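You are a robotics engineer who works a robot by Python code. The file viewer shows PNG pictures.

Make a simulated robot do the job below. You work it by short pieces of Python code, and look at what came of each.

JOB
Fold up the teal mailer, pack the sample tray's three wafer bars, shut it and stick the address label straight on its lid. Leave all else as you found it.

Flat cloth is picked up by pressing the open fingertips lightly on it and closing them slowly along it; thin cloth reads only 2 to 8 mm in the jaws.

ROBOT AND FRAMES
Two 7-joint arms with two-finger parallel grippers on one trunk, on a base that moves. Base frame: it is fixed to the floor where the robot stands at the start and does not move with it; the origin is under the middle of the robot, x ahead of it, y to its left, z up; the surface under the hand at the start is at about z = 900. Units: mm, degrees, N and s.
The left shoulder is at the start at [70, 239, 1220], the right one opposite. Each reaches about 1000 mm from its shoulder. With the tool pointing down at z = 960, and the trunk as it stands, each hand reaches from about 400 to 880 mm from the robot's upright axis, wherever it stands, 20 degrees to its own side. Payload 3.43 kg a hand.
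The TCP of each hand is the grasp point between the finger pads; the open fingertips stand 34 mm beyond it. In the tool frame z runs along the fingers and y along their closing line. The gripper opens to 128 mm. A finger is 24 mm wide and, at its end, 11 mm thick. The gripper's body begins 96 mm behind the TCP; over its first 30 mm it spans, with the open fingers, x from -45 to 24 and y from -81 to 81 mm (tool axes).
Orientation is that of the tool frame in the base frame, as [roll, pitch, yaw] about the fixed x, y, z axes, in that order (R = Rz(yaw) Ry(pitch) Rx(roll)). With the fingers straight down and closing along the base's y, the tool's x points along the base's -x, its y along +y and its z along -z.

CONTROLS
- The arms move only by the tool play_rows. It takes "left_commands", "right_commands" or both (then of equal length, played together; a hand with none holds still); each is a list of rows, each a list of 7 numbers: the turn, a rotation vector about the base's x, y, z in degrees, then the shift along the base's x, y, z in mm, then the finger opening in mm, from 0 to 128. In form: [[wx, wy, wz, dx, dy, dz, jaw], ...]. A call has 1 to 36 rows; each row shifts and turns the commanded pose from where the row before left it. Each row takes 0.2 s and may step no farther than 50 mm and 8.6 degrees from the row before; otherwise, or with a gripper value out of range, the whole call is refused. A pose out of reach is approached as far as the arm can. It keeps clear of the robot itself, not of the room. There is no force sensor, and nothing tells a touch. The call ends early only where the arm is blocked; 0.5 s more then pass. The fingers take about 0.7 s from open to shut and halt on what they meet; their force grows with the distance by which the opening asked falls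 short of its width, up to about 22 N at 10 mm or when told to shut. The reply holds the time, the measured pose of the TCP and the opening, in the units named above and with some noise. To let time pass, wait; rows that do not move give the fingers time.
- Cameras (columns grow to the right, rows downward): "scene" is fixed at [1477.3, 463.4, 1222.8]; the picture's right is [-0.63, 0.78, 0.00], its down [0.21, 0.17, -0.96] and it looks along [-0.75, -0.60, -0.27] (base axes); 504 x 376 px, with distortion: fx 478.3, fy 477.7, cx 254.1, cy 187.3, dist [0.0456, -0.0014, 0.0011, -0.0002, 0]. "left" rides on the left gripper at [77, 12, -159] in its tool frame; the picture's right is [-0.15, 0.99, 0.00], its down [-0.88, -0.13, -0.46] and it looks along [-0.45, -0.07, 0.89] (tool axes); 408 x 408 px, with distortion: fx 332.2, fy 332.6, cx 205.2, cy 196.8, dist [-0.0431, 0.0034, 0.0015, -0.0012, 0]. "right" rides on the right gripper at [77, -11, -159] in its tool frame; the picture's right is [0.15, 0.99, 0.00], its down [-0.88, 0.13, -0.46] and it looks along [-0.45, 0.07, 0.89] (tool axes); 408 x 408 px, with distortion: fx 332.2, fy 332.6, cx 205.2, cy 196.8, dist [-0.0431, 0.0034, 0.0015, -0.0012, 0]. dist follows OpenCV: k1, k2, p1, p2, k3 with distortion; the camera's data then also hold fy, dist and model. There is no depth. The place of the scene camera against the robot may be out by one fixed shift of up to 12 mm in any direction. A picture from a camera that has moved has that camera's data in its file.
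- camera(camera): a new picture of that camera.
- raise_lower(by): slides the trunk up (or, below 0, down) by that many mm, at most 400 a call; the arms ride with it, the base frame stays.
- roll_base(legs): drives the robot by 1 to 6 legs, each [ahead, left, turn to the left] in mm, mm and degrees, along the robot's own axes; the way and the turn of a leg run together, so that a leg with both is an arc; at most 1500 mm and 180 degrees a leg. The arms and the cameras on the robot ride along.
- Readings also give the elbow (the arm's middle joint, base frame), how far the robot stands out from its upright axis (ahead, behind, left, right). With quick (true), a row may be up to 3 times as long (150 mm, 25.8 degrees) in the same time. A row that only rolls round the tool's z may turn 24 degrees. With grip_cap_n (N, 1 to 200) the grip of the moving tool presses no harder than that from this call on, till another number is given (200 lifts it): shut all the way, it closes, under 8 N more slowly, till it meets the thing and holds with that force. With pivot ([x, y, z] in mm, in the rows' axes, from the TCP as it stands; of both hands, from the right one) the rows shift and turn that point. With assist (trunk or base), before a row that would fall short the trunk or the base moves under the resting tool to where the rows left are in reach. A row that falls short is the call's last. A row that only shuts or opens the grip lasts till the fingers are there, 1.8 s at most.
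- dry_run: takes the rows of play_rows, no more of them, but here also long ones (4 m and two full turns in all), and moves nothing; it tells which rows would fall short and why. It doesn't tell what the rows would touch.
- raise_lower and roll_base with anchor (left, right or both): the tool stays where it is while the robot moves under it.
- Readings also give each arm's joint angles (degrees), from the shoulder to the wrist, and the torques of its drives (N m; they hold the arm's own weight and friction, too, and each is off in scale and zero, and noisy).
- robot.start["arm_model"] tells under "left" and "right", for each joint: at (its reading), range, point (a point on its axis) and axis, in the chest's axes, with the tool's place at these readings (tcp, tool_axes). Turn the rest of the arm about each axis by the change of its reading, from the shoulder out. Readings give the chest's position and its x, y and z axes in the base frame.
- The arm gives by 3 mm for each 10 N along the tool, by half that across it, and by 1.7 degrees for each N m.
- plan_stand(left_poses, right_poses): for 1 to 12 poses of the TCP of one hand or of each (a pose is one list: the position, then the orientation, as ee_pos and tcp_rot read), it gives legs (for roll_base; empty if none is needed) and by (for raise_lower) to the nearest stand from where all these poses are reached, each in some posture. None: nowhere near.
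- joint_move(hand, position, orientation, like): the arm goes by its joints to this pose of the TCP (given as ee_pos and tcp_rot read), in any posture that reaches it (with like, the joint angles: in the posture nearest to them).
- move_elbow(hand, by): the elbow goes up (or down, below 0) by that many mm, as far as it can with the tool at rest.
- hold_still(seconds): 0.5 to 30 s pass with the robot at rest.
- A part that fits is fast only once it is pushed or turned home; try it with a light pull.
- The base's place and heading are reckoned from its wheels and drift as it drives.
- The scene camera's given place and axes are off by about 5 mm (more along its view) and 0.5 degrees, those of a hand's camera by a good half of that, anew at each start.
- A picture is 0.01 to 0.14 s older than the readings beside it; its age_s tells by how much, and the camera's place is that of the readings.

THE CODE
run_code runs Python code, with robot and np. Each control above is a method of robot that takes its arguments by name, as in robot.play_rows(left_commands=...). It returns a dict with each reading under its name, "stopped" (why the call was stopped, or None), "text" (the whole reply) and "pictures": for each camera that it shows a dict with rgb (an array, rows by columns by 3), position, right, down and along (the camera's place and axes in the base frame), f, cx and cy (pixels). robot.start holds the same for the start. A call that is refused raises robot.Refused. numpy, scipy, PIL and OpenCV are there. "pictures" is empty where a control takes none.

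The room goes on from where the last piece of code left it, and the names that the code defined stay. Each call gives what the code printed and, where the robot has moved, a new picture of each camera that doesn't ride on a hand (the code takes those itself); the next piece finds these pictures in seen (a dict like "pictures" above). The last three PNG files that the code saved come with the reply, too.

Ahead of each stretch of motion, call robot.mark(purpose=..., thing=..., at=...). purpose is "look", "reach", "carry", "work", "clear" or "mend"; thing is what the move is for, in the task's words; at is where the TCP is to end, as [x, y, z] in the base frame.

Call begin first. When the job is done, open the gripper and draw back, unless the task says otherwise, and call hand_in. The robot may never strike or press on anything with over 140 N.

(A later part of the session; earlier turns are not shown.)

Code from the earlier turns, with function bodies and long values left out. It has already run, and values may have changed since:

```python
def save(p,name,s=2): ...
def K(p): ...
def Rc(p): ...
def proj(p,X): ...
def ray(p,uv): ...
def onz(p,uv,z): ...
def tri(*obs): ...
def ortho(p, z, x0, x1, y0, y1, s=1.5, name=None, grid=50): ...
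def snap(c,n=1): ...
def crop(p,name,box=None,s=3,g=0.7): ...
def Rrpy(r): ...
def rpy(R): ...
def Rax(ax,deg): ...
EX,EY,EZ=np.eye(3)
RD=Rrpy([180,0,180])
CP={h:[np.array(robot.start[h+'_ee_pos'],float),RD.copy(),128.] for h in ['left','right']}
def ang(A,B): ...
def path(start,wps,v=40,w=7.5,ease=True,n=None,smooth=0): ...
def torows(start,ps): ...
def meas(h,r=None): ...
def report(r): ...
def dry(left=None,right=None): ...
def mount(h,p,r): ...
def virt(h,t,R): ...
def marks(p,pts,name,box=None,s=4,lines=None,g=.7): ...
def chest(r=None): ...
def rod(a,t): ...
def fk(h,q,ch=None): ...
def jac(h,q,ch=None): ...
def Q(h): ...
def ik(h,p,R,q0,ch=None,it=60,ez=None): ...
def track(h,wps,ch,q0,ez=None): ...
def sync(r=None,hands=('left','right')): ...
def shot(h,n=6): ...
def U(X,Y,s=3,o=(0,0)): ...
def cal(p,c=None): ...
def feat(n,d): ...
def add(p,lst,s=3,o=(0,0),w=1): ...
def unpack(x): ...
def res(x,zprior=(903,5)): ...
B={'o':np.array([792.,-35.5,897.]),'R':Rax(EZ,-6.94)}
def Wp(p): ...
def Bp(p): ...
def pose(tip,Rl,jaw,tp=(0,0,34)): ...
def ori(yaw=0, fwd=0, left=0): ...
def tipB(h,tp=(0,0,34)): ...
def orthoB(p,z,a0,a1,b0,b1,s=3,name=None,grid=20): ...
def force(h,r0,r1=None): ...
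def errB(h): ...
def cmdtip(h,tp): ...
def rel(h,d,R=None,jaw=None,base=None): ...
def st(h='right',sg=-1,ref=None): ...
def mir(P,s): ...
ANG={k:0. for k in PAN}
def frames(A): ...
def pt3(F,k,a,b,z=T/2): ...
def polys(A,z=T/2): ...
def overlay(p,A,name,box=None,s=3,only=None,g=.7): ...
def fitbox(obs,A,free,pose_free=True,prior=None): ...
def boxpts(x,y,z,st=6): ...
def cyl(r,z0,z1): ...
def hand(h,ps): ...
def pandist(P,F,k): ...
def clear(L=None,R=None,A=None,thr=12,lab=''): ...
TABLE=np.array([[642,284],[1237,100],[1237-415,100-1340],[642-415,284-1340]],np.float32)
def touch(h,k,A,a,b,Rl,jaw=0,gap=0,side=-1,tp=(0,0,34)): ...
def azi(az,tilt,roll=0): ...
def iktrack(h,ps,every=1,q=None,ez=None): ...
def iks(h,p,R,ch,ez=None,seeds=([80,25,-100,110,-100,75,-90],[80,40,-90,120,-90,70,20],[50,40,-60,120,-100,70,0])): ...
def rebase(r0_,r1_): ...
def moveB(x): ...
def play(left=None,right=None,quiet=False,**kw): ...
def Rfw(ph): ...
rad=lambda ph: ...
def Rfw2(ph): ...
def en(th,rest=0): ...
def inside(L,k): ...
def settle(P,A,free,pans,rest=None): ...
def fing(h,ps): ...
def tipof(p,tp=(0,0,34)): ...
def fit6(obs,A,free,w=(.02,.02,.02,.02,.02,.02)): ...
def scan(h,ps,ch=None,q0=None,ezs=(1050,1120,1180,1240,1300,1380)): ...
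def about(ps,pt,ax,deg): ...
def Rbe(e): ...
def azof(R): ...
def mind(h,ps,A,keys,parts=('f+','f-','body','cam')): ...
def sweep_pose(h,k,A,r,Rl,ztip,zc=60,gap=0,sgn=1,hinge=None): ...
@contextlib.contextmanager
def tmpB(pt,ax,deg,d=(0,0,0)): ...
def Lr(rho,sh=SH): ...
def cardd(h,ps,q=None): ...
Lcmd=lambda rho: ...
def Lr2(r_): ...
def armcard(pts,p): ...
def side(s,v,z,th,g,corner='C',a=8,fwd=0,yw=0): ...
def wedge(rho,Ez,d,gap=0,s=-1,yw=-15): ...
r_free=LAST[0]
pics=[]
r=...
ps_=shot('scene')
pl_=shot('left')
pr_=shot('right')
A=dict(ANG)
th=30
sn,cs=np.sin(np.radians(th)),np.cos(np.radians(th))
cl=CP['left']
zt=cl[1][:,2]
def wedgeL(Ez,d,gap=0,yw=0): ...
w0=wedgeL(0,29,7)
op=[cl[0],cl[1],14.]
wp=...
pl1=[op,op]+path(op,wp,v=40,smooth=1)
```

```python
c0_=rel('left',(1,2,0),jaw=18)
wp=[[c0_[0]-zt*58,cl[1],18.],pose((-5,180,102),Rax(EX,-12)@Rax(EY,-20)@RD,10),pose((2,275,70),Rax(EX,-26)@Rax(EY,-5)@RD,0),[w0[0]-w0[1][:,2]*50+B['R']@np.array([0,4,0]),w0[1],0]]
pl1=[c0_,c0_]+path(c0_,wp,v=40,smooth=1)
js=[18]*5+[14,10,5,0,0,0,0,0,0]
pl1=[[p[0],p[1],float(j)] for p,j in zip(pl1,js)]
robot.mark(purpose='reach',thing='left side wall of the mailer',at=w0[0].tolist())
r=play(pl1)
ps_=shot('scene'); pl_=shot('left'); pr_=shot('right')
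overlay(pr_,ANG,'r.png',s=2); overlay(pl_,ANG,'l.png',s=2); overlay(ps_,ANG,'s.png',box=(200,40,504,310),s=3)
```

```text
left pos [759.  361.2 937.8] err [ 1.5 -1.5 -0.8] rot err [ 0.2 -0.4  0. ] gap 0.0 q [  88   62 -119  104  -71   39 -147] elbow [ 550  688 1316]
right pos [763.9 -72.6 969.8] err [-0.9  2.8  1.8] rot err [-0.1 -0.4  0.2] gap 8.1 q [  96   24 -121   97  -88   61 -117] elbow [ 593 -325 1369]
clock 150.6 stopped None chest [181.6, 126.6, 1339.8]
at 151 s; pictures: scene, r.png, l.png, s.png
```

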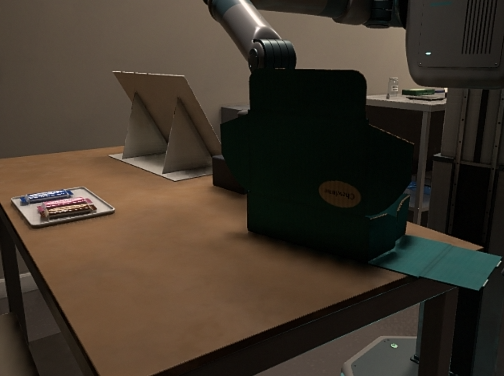

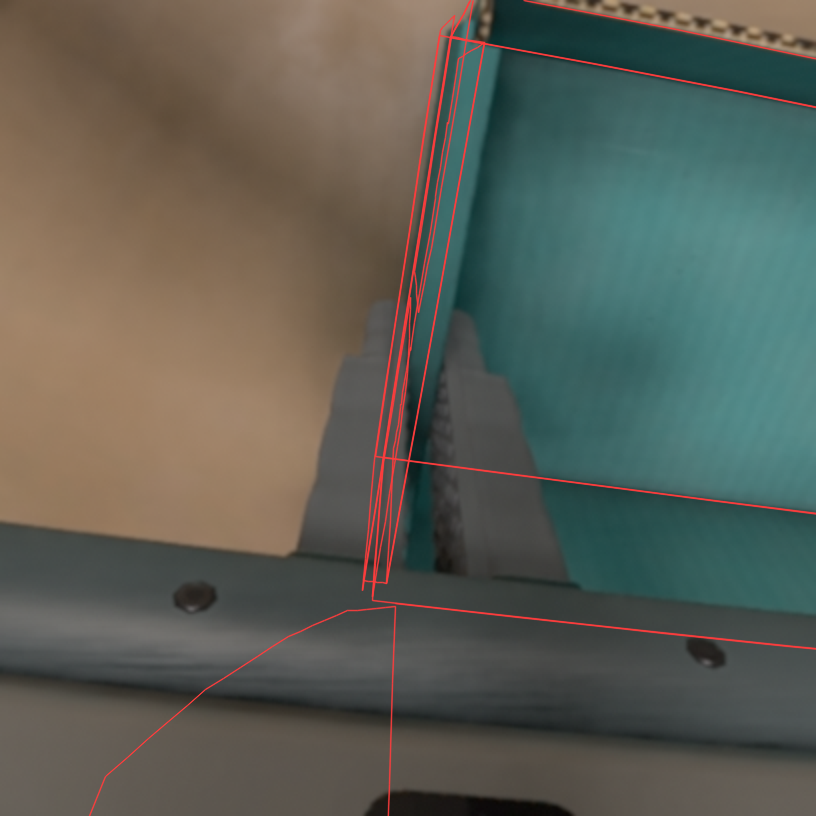

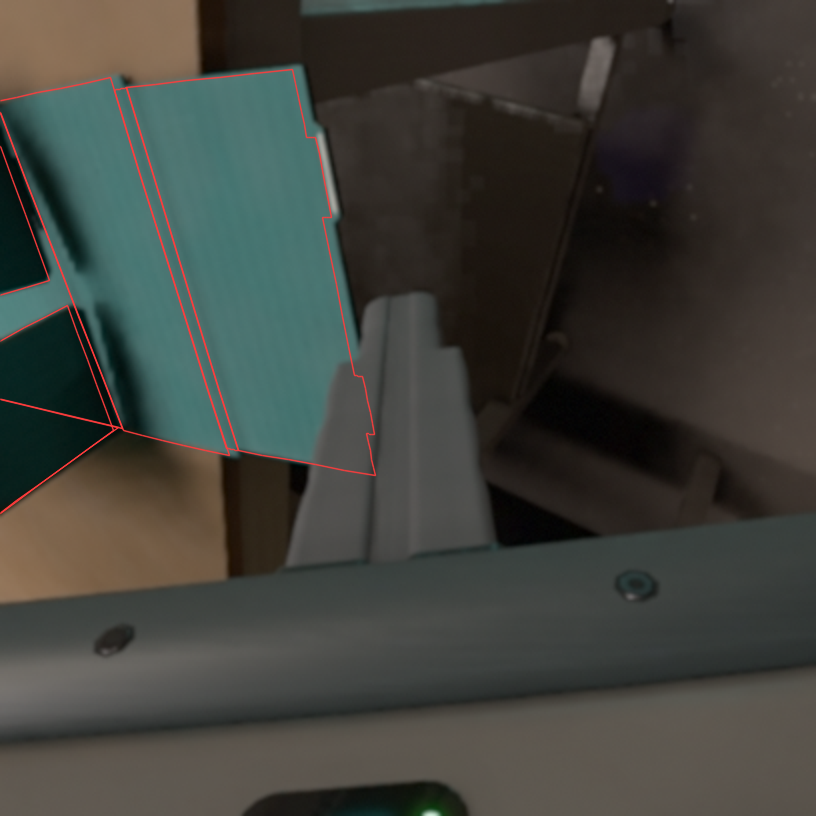

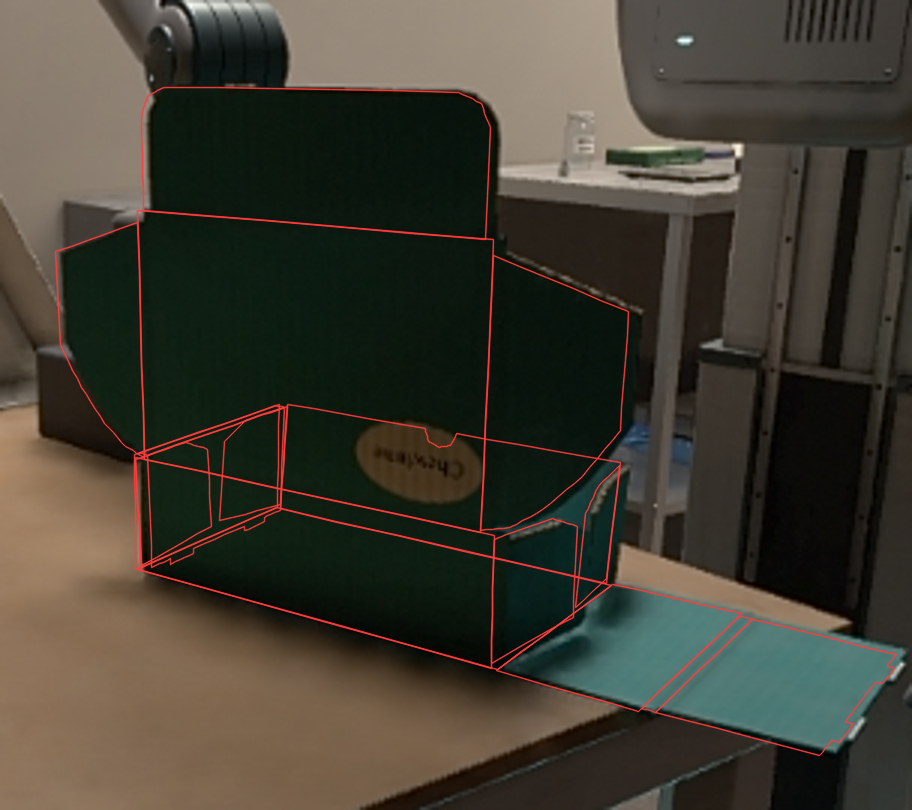

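```python
crop(ps_,'s.png',box=(350,105,430,270),s=6,g=.5)
O=(200,40)
obs=[(pl_,'inL',-71,274.5,U(303,65,2)),(pl_,'outL',-78,194.5,U(121,74,2)),(pl_,'outL',78,194.5,U(236,457,2)),(pl_,'outL',78,120.3,U(127,430,2)),
(pr_,'inR',-74,-201.5,U(497,51,2)),(ps_,'inL',71,274.5,U(836,752,3,O)),(ps_,'inL',-71,274.5,U(908,650,3,O)),(ps_,'base',76.5,116.8,U(503,666,3,O)),(ps_,'lid',299.3,-109.5,U(143,210,3,O)),(ps_,'lid',299.3,109.5,U(501,238,3,O)),(ps_,'wingL',270,174,U(643,310,3,O)),(ps_,'wingR',270,-174,U(61,251,3,O)),(ps_,'back',150.8,116.8,U(507,535,3,O)),(ps_,'front',-150.8,116.8,U(631,461,3,O))]
A=dict(ANG); free=['back','lid','wingL','outL','front']
x=fit6(obs,A,free,w=(.02,.02,.3,.3,.3,.02)); A.update(dict(zip(free,x[6:])))
moveB([x[0],x[1],x[5]])
F=frames(A); print('wing edge',pt3(F,'wingL',213,174,2.4),pt3(F,'wingL',188,158,2.4))
overlay(ps_,A,'s2.png',box=(350,105,430,270),s=6,g=.5)
```

```text
shift [ 1.1  4.9 -1.1] rpy [ 0.4 -0.8  0.4] {'back': 88.0, 'lid': -1.1, 'wingL': 9.6, 'outL': 0.3, 'front': 78.7} res [-0.3 -1.1 -1.3  0.  -0.6  0.7  1.   1.5  1.  -0.1 -0.8  0.4 -0.9  1.6 -0.9  1.1 -0.   0.4  0.8  0.1 -0.7 -0.7 -0.1  0.9 -0.2 -0.4  0.1  1.1]
B [755.6  46.2 900. ] 0.61
wing edge [ 70.5 172.9 138.2] [ 71.9 157.1 113.1]
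at 151 s; pictures: s.png, s2.png
```

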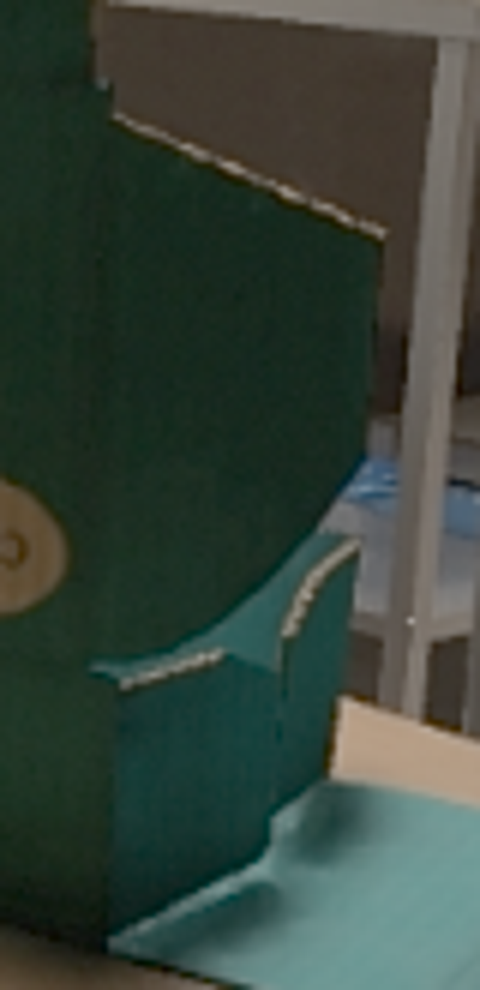

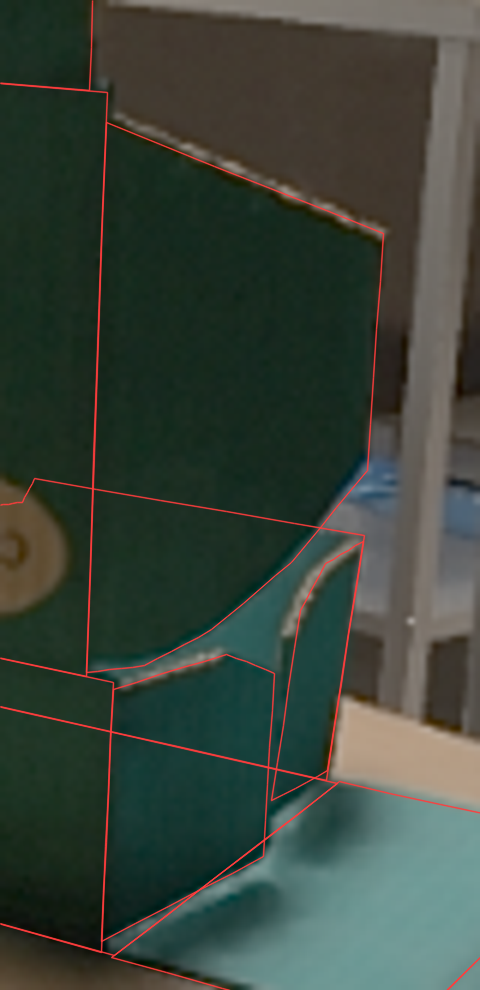

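```python
ANG.update(back=87,lid=0.5,wingL=9.6,front=82)
R30L=Rax(EX,-30)@RD
wp=[pose((14,250,90),R30L,0),pose((34,180,150),R30L,0),pose((52,156,160),R30L,0)]
p1=path(CP['left'],wp,v=44,smooth=1)
p2=[pose(t,R30L,0) for t in[(66,153,160),(76,153,160),(81,153,160)]]
for p in p1+p2: print(np.round(tipof(p)),end=' '); clear(p,None,ANG,14)
iktrack('left',p1+p2,3); dry(p1+p2)
robot.mark(purpose='work',thing='left lid wing of the mailer',at=p2[-1][0].tolist())
r=play(p1+p2)
ps_=shot('scene'); pl_=shot('left')
overlay(pl_,ANG,'l.png',s=2); overlay(ps_,ANG,'s.png',box=(200,40,504,310),s=3)
```

```text
[  7. 287.  29.]  
[ 10. 271.  56.]  
[ 15. 250.  86.]  
[ 21. 225. 111.]  
[ 30. 197. 134.]  
[ 41. 173. 151.]  
[ 52. 156. 160.]  l.f+-wingL:8 l.f--wingL:9
[ 66. 153. 160.]  l.f+-wingL:0 l.f--wingL:0
[ 76. 153. 160.]  l.f+-wingL:0 l.f--wingL:0
[ 81. 153. 160.]  l.f+-wingL:0 l.f--wingL:0
l 0 e0 [  89   61 -117  104  -71   42 -144] [ 553  686 1320]
l 3 e0 [  96   57 -113  108  -72   47 -131] [ 580  662 1353]
l 6 e0 [  98   48 -109  104  -70   50 -125] [ 622  611 1373]
l 9 e0 [  96   46 -107   97  -68   53 -129] [ 632  598 1365]
every row is in reach
left pos [ 834.3  217.9 1087.1] err [-0.4  0.8 -2.3] rot err [0.2 0.2 0.1] gap 0.0 q [  99   46 -111   98  -66   50 -131] elbow [ 630  596 1384]
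right pos [764.1 -72.4 971.1] err [-0.7  3.   3.1] rot err [ 0.  -0.3 -0.3] gap 8.1 q [  96   24 -121   97  -88   61 -116] elbow [ 597 -318 1369]
clock 153.1 stopped None chest [181.1, 126.2, 1345.3]
at 153 s; pictures: scene, l.png, s.png
```

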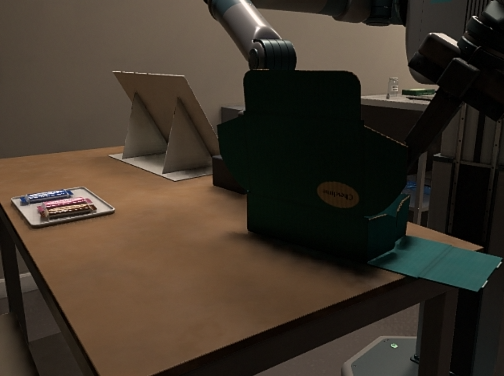

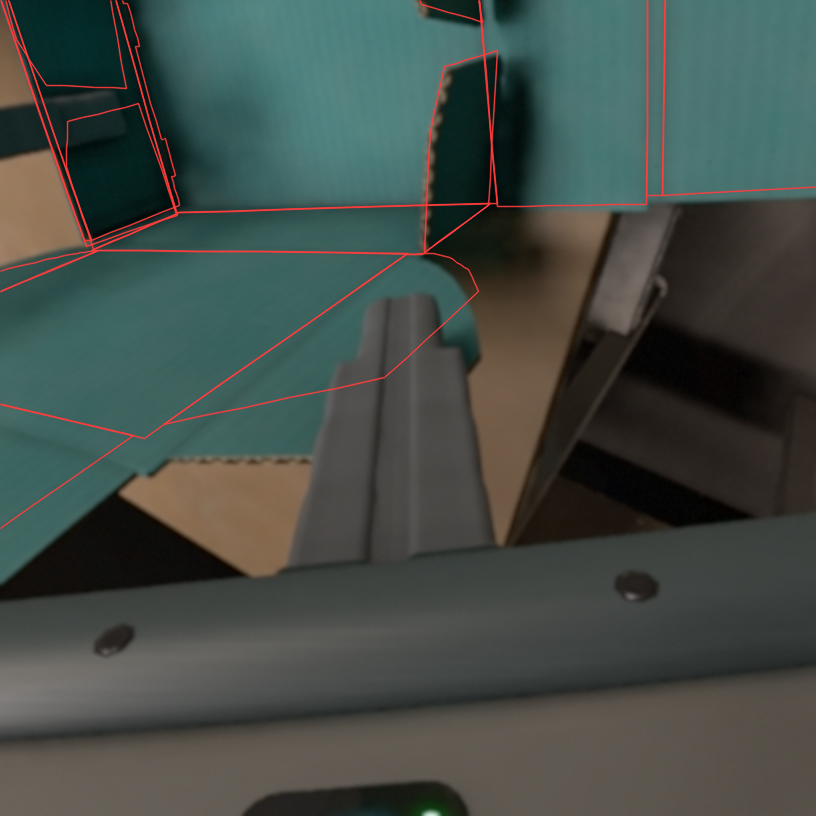

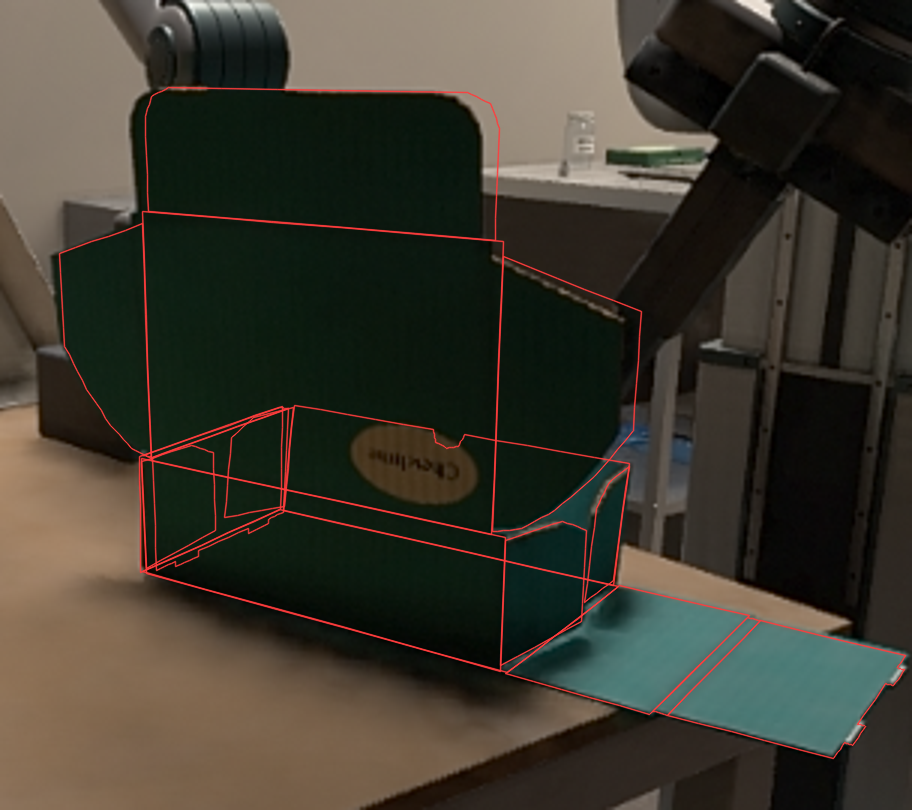

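```python
w0=wedgeL(0,29,6)
pre=[w0[0]-w0[1][:,2]*48+B['R']@np.array([0,4,0]),w0[1],0]
p2=[pose(t,R30L,0) for t in[(88,153,160),(92,153,160)]]
p3=path(p2[-1],[pose((62,172,158),R30L,0),pose((25,250,100),R30L,0),pose((6,298,40),R30L,0),pre,w0],v=42,smooth=1)
for p in p3: print(np.round(tipof(p)),end=' '); clear(p,None,ANG,14)
r=play(p2,quiet=True)
robot.mark(purpose='reach',thing='left side wall of the mailer',at=w0[0].tolist())
r=play(p3)
ps_=shot('scene'); pl_=shot('left')
overlay(pl_,ANG,'l.png',s=2); overlay(ps_,ANG,'s.png',box=(200,40,504,310),s=3)
```

```text
[ 75. 167. 156.]  l.f+-wingL:0 l.f--wingL:0
[ 57. 189. 144.]  l.f--wingL:7
[ 41. 216. 125.]  
[ 29. 243. 103.]  
[ 18. 268.  77.]  
[ 10. 288.  47.]  
[  5. 295.  15.]  
[  4. 286. -14.]  l.f--inL:6
[  4. 274. -34.]  l.f--inL:6
left pos [758.1 336.7 894. ] err [ 1.7 -1.  -1.8] rot err [0.2 0.1 0.1] gap 0.0 q [  83   58 -118  101  -73   35 -144] elbow [ 568  667 1290]
right pos [763.6 -72.5 971.1] err [-1.2  2.9  3.1] rot err [ 0.  -0.4  0.2] gap 8.1 q [  96   24 -120   97  -88   62 -117] elbow [ 592 -324 1366]
clock 156.3 stopped None chest [182.1, 125.8, 1337.3]
at 156 s; pictures: scene, l.png, s.png
```

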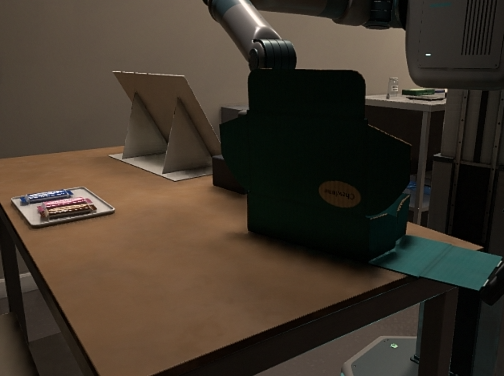

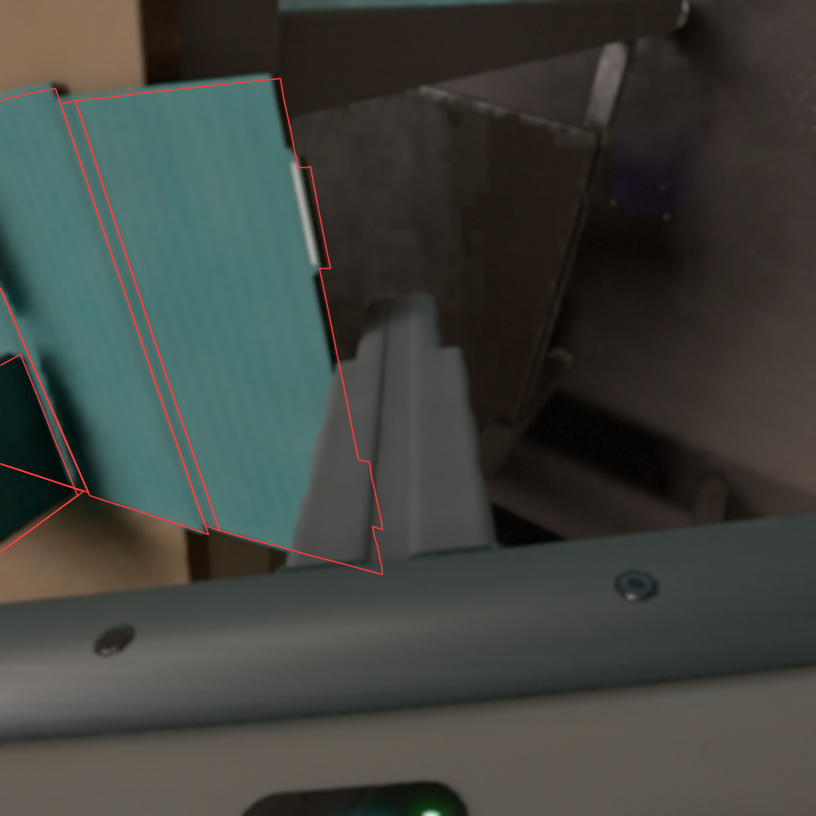

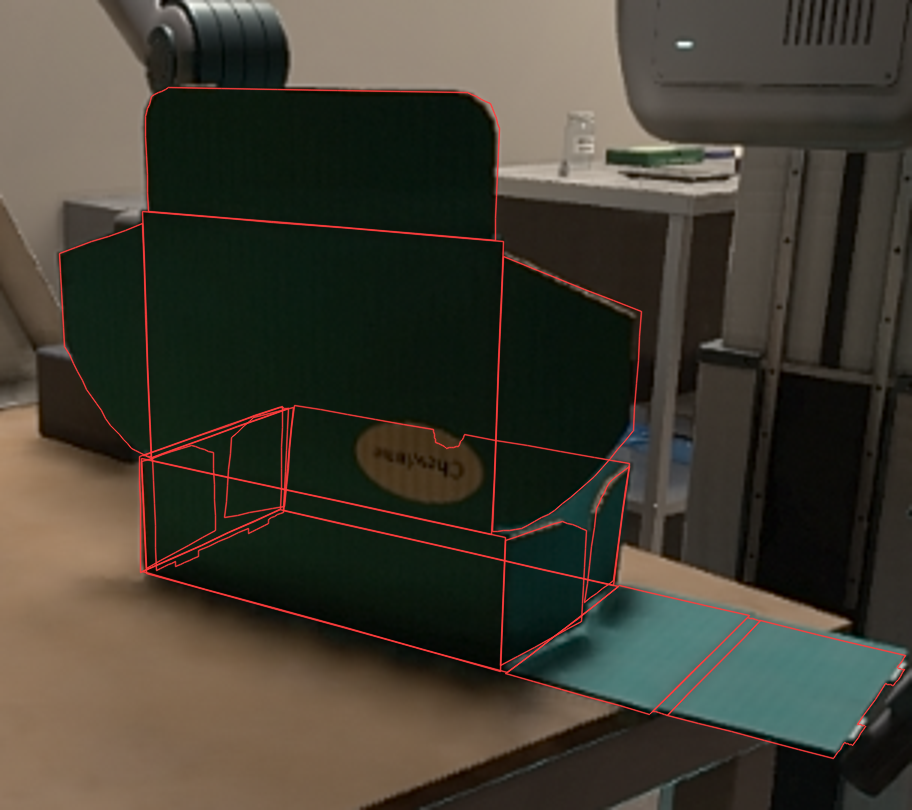

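```python
ANG.update(wingL=1)
moveB([-0.5,-1.2,0])
arc=[wedgeL(1,30,0),wedgeL(12,29),wedgeL(30,28),wedgeL(50,27),wedgeL(70,26),wedgeL(88,25)]
for ph,rr in[(40,130),(50,129),(57,128)]:
    arc.append(side(1,-rr*np.cos(np.radians(ph)),rr*np.sin(np.radians(ph)),30,0,a=4))
print([np.round(tipof(p)) for p in arc]); iktrack('left',arc,3)
robot.mark(purpose='work',thing='left side wall of the mailer',at=arc[-1][0].tolist())
r=play(arc)
ps_=shot('scene'); pl_=shot('left')
A=dict(ANG,outL=50,spineL=8,inL=8)
overlay(pl_,A,'l.png',s=2); overlay(ps_,A,'s.png',box=(300,80,504,310),s=4,g=.55)
```

```text
B [755.1  45.  900. ] 0.61
[array([  4., 269., -30.]), array([  4., 269., -19.]), array([  4., 267.,   0.]), array([  4., 262.,  21.]), array([  4., 254.,  42.]), array([  4., 244.,  61.]), array([  4., 229.,  78.]), array([  4., 213.,  93.]), array([  4., 200., 102.])]
l 0 e0 [  82   57 -118  102  -74   35 -143] [ 572  665 1288]
l 3 e0 [  86   59 -115  106  -76   41 -138] [ 564  675 1308]
l 6 e0 [  91   58 -112  110  -77   45 -130] [ 572  669 1329]
l 8 e0 [  93   55 -110  112  -78   46 -124] [ 587  654 1338]
left pos [ 760.9  263.5 1030.4] err [ 4.1  1.9 -0.9] rot err [0.3 0.1 0.2] gap 0.0 q [  98   55 -117  112  -76   43 -125] elbow [ 590  652 1356]
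right pos [764.  -72.7 971.1] err [-0.8  2.7  3.1] rot err [ 0.4 -0.3  0.1] gap 8.1 q [  96   25 -120   97  -88   61 -117] elbow [ 596 -325 1366]
clock 158.7 stopped None chest [182.5, 125.8, 1337.2]
at 159 s; pictures: scene, l.png, s.png
```

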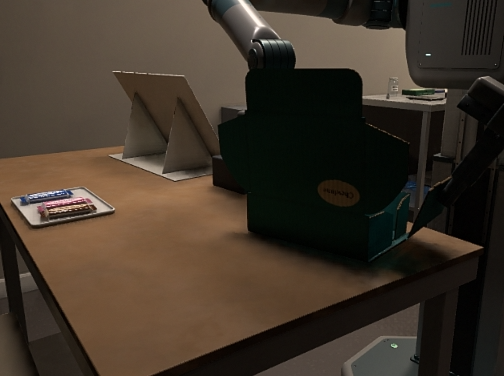

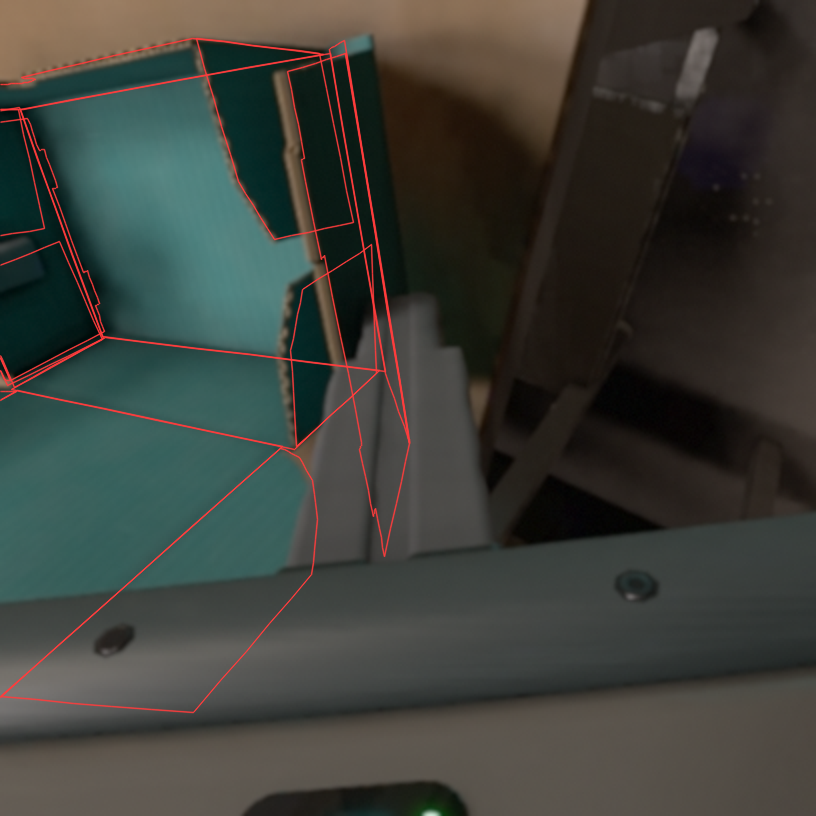

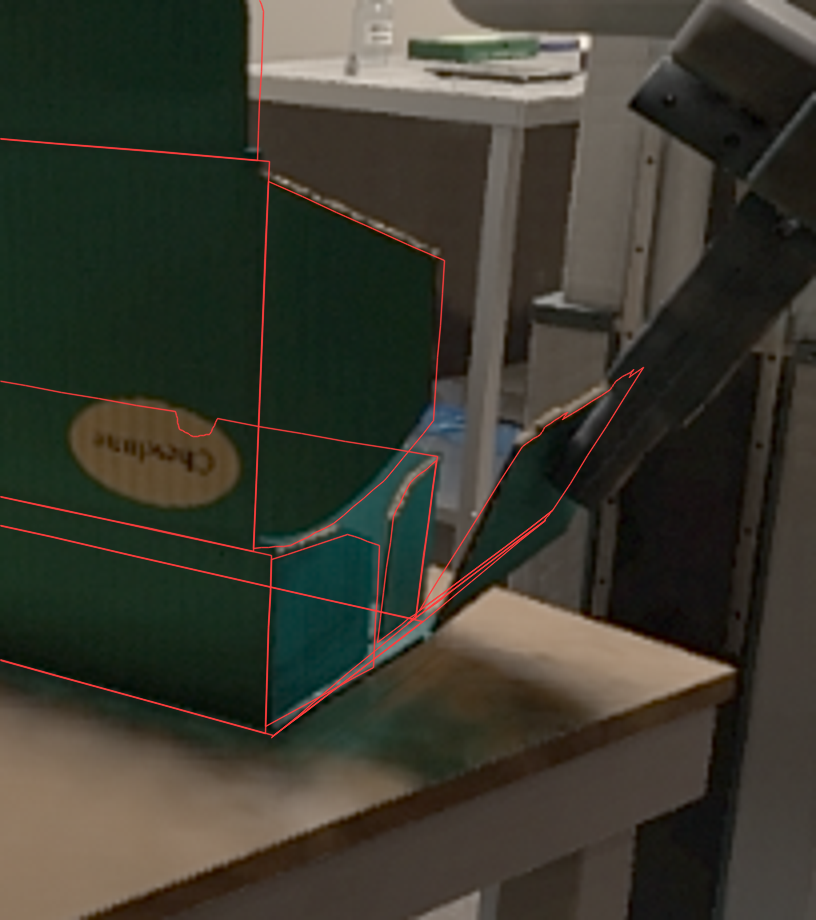

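```python
crop(ps_,'s.png',box=(355,195,450,275),s=10,g=.45); crop(pl_,'l.png',box=(80,0,230,240),s=4,g=.5)
O=(300,80)
obs=[(pl_,'inL',-71,274.5,U(283,70,2)),(pl_,'outL',-78,194.5,U(371,35,2)),(pl_,'front',-150.8,116.8,U(196,41,2)),(pl_,'back',150.8,116.8,U(293,446,2)),(pl_,'base',76.5,-112,U(104,337,2)),(pl_,'front',-150.8,11,U(35,77,2)),
(ps_,'inL',71,274.5,U(516,445,4,O)),(ps_,'outL',78,194.5,U(431,636,4,O)),(ps_,'base',76.5,116.8,U(268,728,4,O)),(ps_,'lid',299.3,109.5,U(262,152,4,O)),(ps_,'wingL',270,174,U(440,252,4,O)),(ps_,'front',-150.8,116.8,U(437,453,4,O)),(ps_,'back',150.8,116.8,U(275,546,4,O)),(ps_,'base',76.5,-116.8,np.array([249,230.3]))]
free=['back','lid','wingL','outL','inL','front']
x=fit6(obs,A,free,w=(.05,.05,.3,.1,.1,.05)); A.update(dict(zip(free,x[6:])))
```

```text
shift [-0.1  2.5  0. ] rpy [ 0.6 -1.  -0.4] {'back': 88.7, 'lid': -4.7, 'wingL': 0.6, 'outL': 44.0, 'inL': 22.4, 'front': 83.6} res [ 0.2 -1.1  0.9  0.9  0.9  0.2 -1.   0.5  3.  -0.3 -3.7  0.5 -0.5 -1.2 -2.4  0.2  0.2  0.2  0.4  0.8  0.2  0.3  0.9  1.3  0.6  0.1  0.2 -0. ]
at 159 s; pictures: s.png, l.png
```

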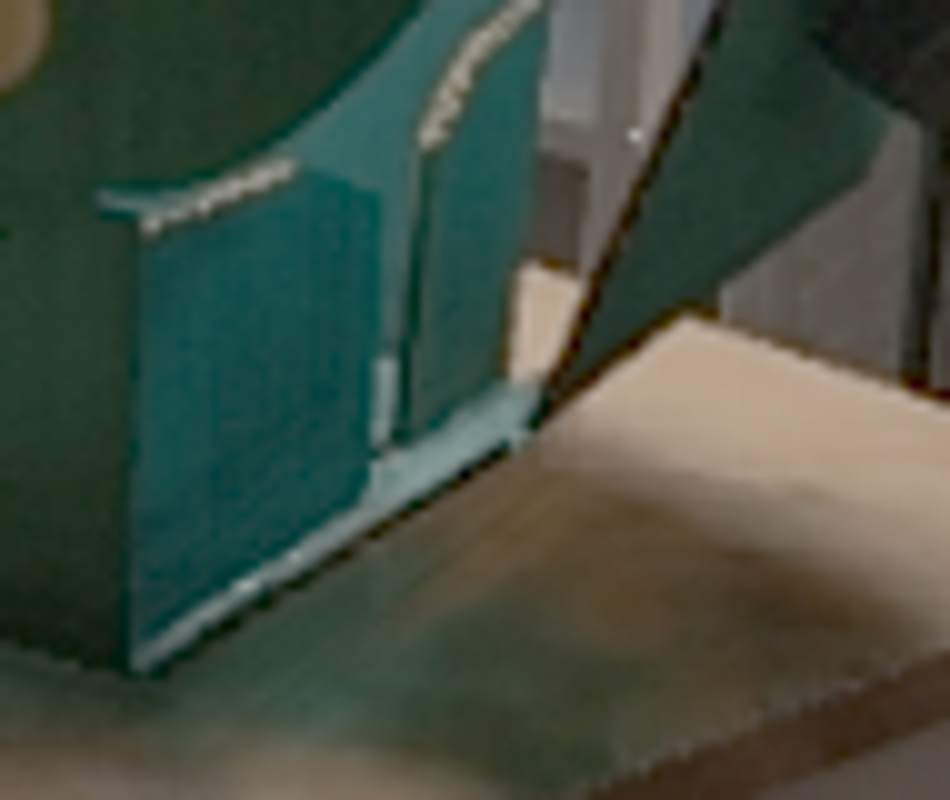

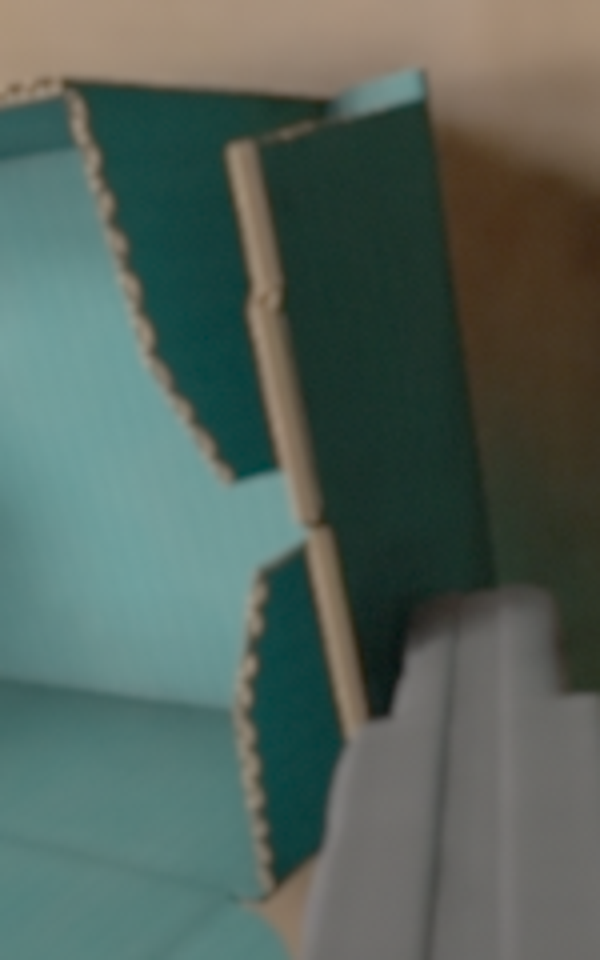

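```python
arc=[]
for ph,rr,g,t_ in[(64,125,8,30),(72,123,20,30),(81,122,33,30),(89,121,46,30)]:
    arc.append(side(1,-rr*np.cos(np.radians(ph)),rr*np.sin(np.radians(ph)),t_,g,a=4))
for p in arc[::3]: clear(p,CP['right'],dict(ANG,outL=120,outR=0,fearR=0,bearR=0),1)
r=play(arc)
ps_=shot('scene'); pl_=shot('left')
A=dict(ANG,outL=80,spineL=12,inL=14,back=85,front=83,bearL=87,fearL=87)
overlay(pl_,A,'l.png',s=2); overlay(ps_,A,'s.png',box=(320,100,460,280),s=5,g=.5); crop(ps_,'s2.png',box=(320,100,460,280),s=5,g=.45)
```

```text
hands:221
 hands:167
left pos [ 757.7  214.7 1030. ] err [ 0.4  0.8 -3.4] rot err [ 0.1  0.2 -0. ] gap 45.7 q [  97   49 -116  112  -80   42 -118] elbow [ 616  618 1362]
right pos [763.7 -72.6 971.1] err [-1.1  2.8  3.1] rot err [-0.2 -0.3  0.2] gap 8.1 q [  96   24 -120   97  -88   62 -117] elbow [ 596 -320 1367]
clock 159.9 stopped None chest [182.2, 125.5, 1337.2]
at 160 s; pictures: scene, l.png, s.png, s2.png
```

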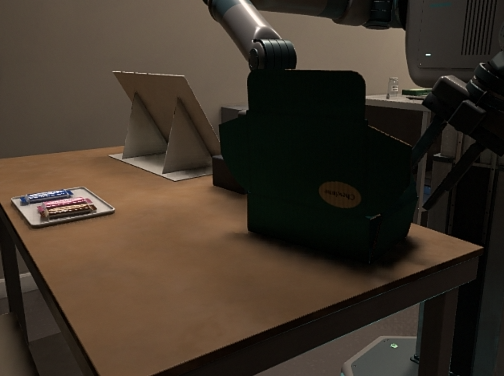

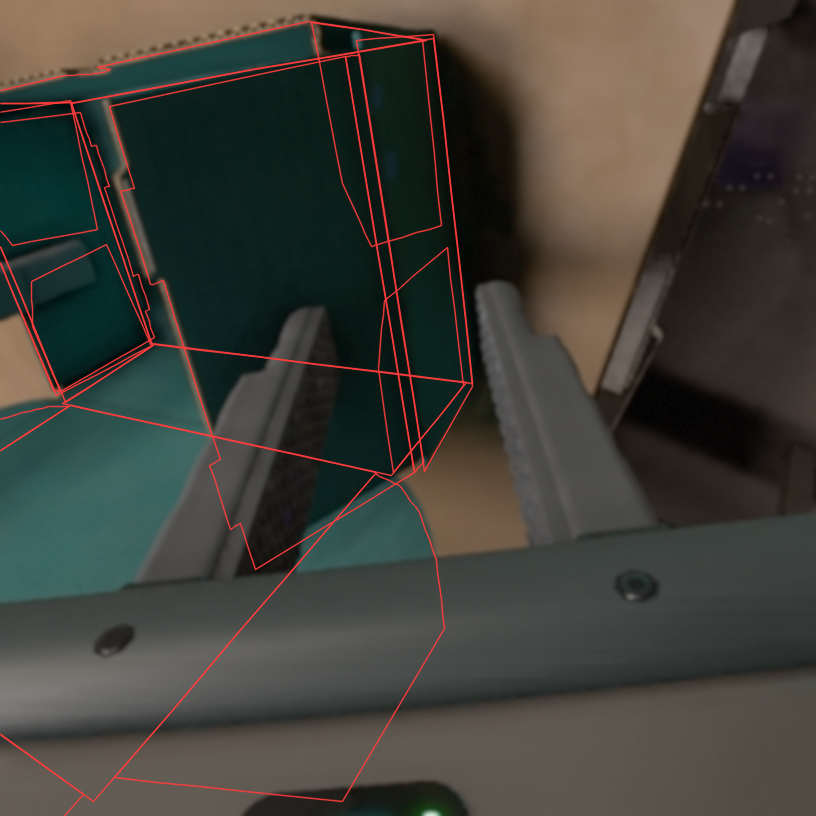

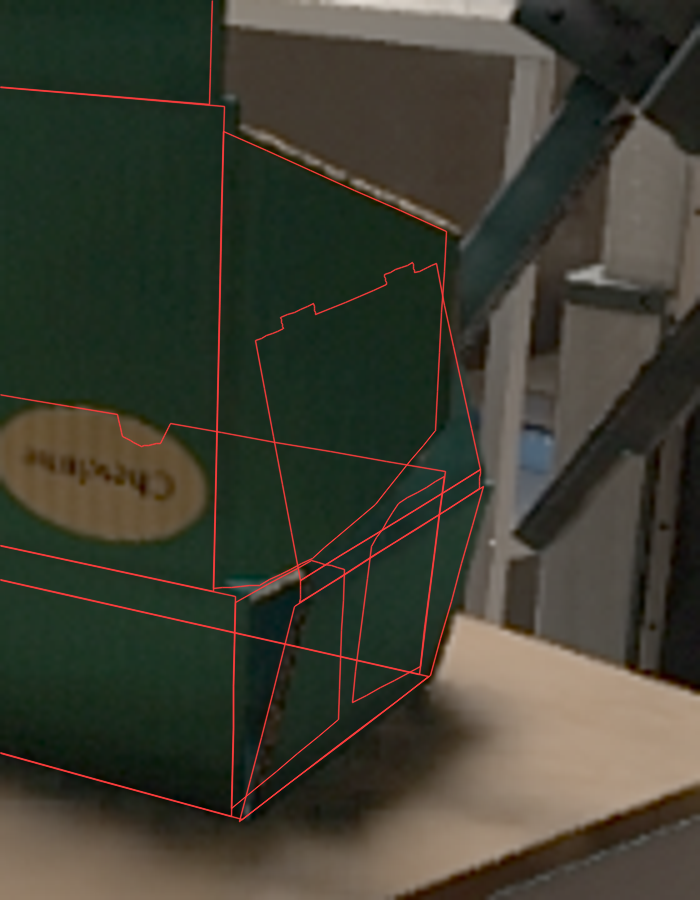

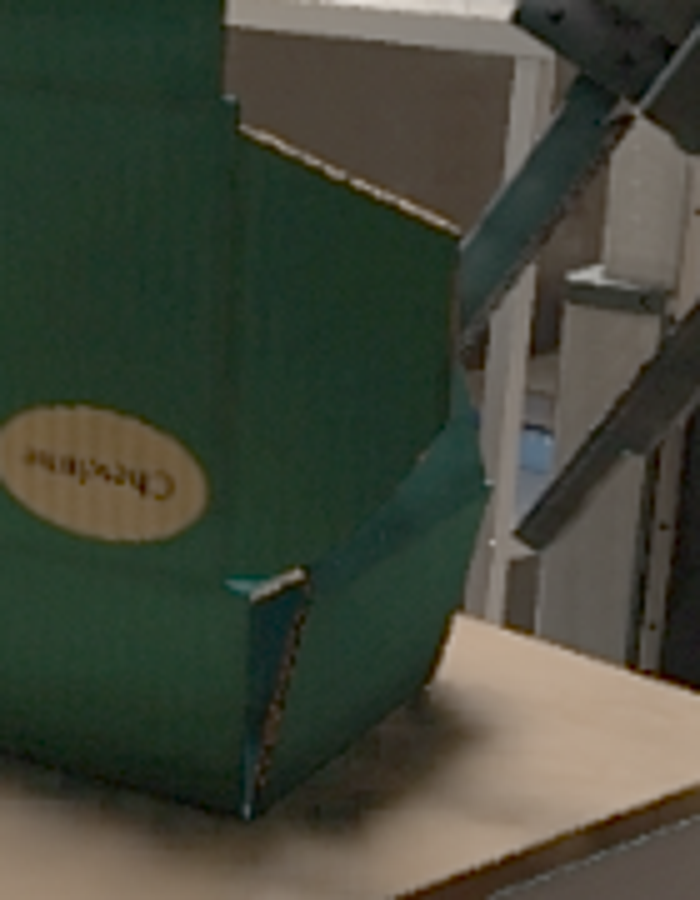

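```python
moveB([-0.5,1.8,0]); ANG.update(back=86.5,front=83,bearL=88,fearL=88)
fold=[side(1,11,121,30,55,'C',4),side(1,24,119,30,60,'C',4),side(1,35,114,30,63,'C',4),side(1,44,106.5,30,63,'C',4),
      side(1,40.6,92,30,56,'D',4),side(1,43,81.5,24,50,'D',4),side(1,42.8,74,19,46.8,'D',4),side(1,41.2,67,14,43.7,'D',4)]
for p in fold[-2:]: clear(p,CP['right'],dict(ANG,outL=120,outR=0,fearR=0,bearR=0),1)
r=play(fold); r_free=r
ps_=shot('scene'); pl_=shot('left')
A=dict(ANG,outL=88,spineL=52,inL=60)
overlay(pl_,A,'l.png',s=2); crop(pl_,'l2.png',box=(80,0,260,300),s=3,g=.55); crop(ps_,'s2.png',box=(320,100,460,280),s=5,g=.45)
```

```text
B [754.6  46.8 900. ] 0.61
 l.f--inL:0 hands:107
 l.f--spineL:0 l.f--inL:0 hands:94
left pos [759.2 155.3 996.5] err [ 1.8 -0.1  1.8] rot err [-0.2 -0.2 -0. ] gap 43.5 q [  99   32 -121  108  -88   48  -99] elbow [ 680  506 1384]
right pos [763.8 -72.9 971.1] err [-1.   2.5  3.1] rot err [-0.2 -0.3  0.3] gap 8.1 q [  96   24 -120   97  -88   62 -117] elbow [ 596 -320 1367]
clock 162.2 stopped None chest [182.4, 125.8, 1337.4]
at 162 s; pictures: scene, l.png, l2.png, s2.png
```

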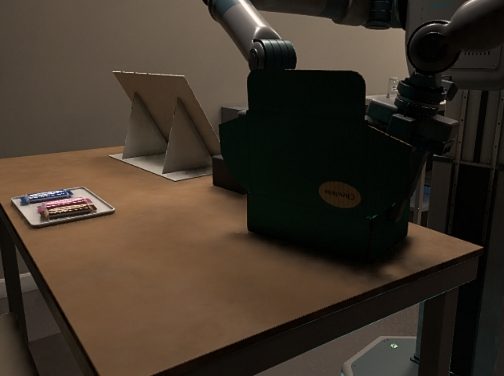

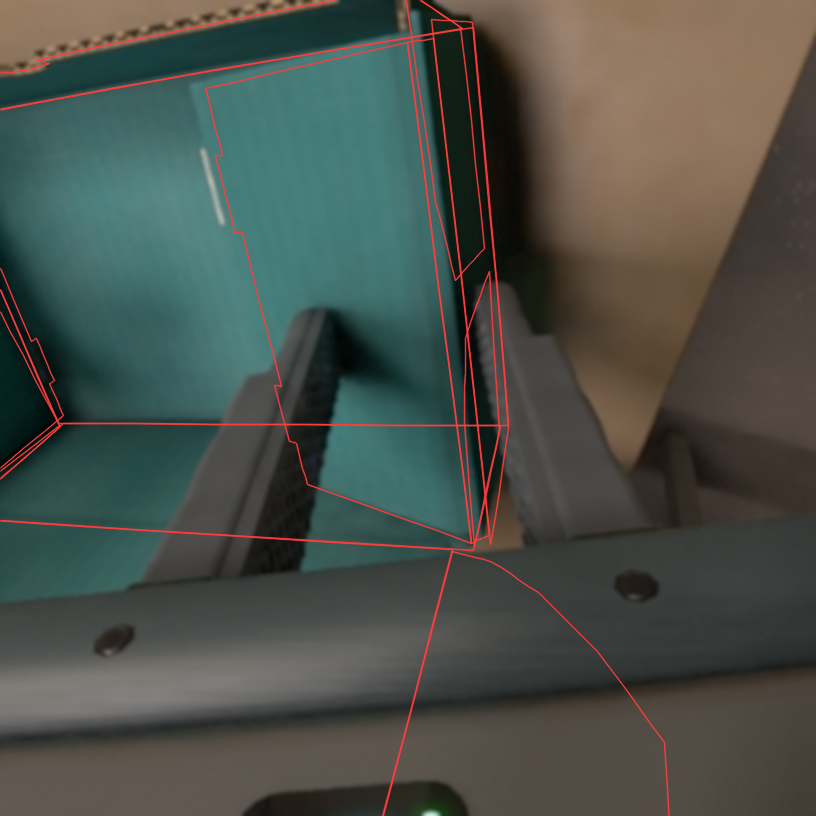

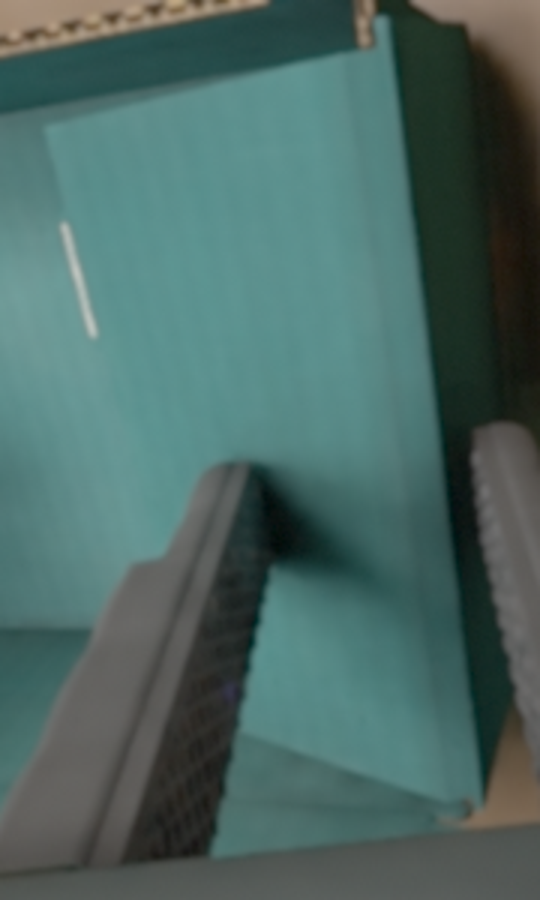

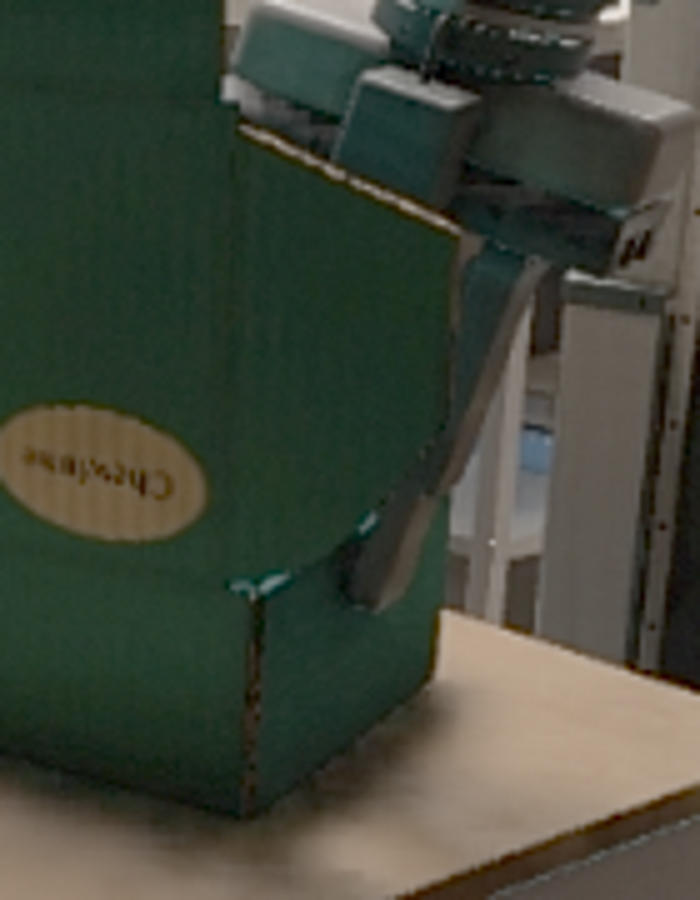

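```python
robot.mark(purpose='work',thing='left inner wall of the mailer',at=side(1,3.5,34,0,0,'M',4)[0].tolist())
chunks=[[side(1,39.5,60,10,41.8,'D',4),side(1,37,54,6,38.8,'D',4)],[side(1,33,48,2.5,34.8,'D',4),side(1,28,43,0,29.8,'D',4)],[side(1,23,38,0,24.8,'D',4),side(1,8.5,35,0,18,'M',4)]]
for c in chunks:
    r=play(c,quiet=True); e=errB('left')
    print('err',e,'gap',r['left_finger_gap'],c[-1][2],'F',force('left',r_free,r),r['clock'])
    if e[2]>6.5: break
pl_=shot('left',3); crop(pl_,'l2.png',box=(80,0,260,300),s=3,g=.55)
```

```text
err [ 3.4 -0.9 -1.1] gap 39.0 38.8 F [1.2 1.7 2.3] 163.4
err [ 2.4 -0.4 -1.6] gap 30.2 29.8 F [0.1 1.9 2.1] 164.4
err [ 2.5 -0.7 -0.7] gap 18.8 18.0 F [1.1 1.9 2.6] 165.4
at 165 s; pictures: scene, l2.png
```

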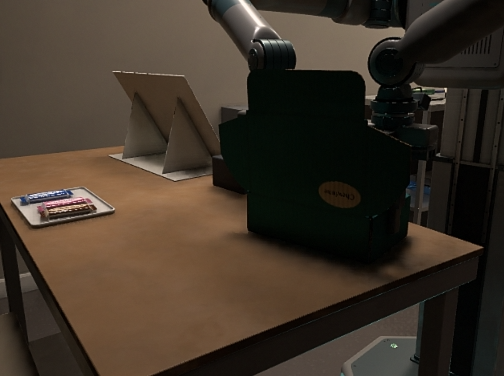

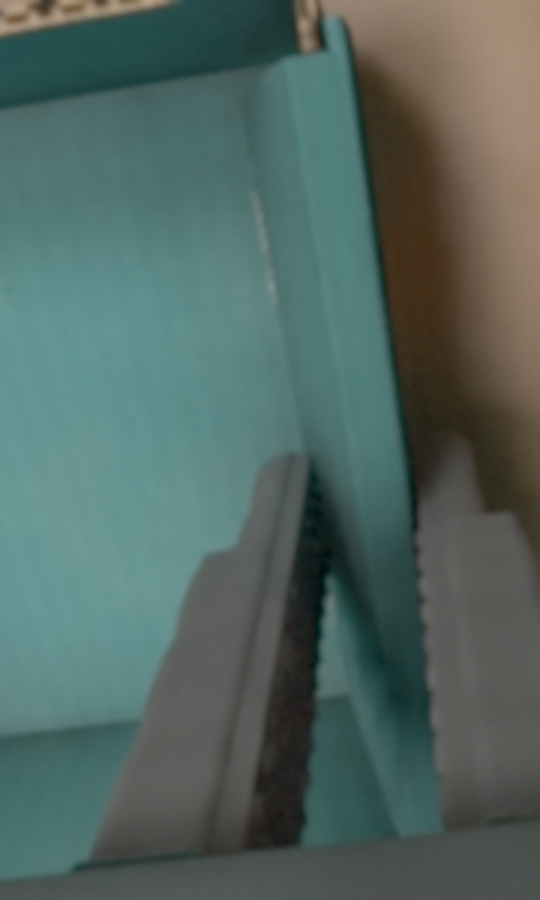

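```python
p=side(1,3.5,35,0,0,'M',4); p2=side(1,3.5,31.5,0,0,'M',4)
r=play([side(1,6,35,0,12,'M',4),p,p,p,p2,p2])
print(force('left',r_free,r))
ps_=shot('scene'); pl_=shot('left'); pr_=shot('right')
ANG.update(outL=90,spineL=90,inL=90,fearL=90,bearL=90)
overlay(pl_,ANG,'l.png',s=2); overlay(pr_,ANG,'r.png',s=2); overlay(ps_,ANG,'s.png',box=(0,40,504,376),s=2)
```

```text
left pos [759.7 161.2 966.9] err [ 2.4 -2.5  1.4] rot err [ 0.   0.  -0.1] gap 8.8 q [ 100   23 -126  103  -88   57  -95] elbow [ 695  442 1386]
right pos [763.9 -72.3 970. ] err [-0.9  3.1  2. ] rot err [-0.1 -0.   0.3] gap 8.1 q [  96   24 -120   97  -88   62 -117] elbow [ 597 -321 1369]
clock 166.6 stopped None chest [181.3, 123.8, 1339.7]
[ 0.9  2.5 -5. ]
at 167 s; pictures: scene, l.png, r.png, s.png
```

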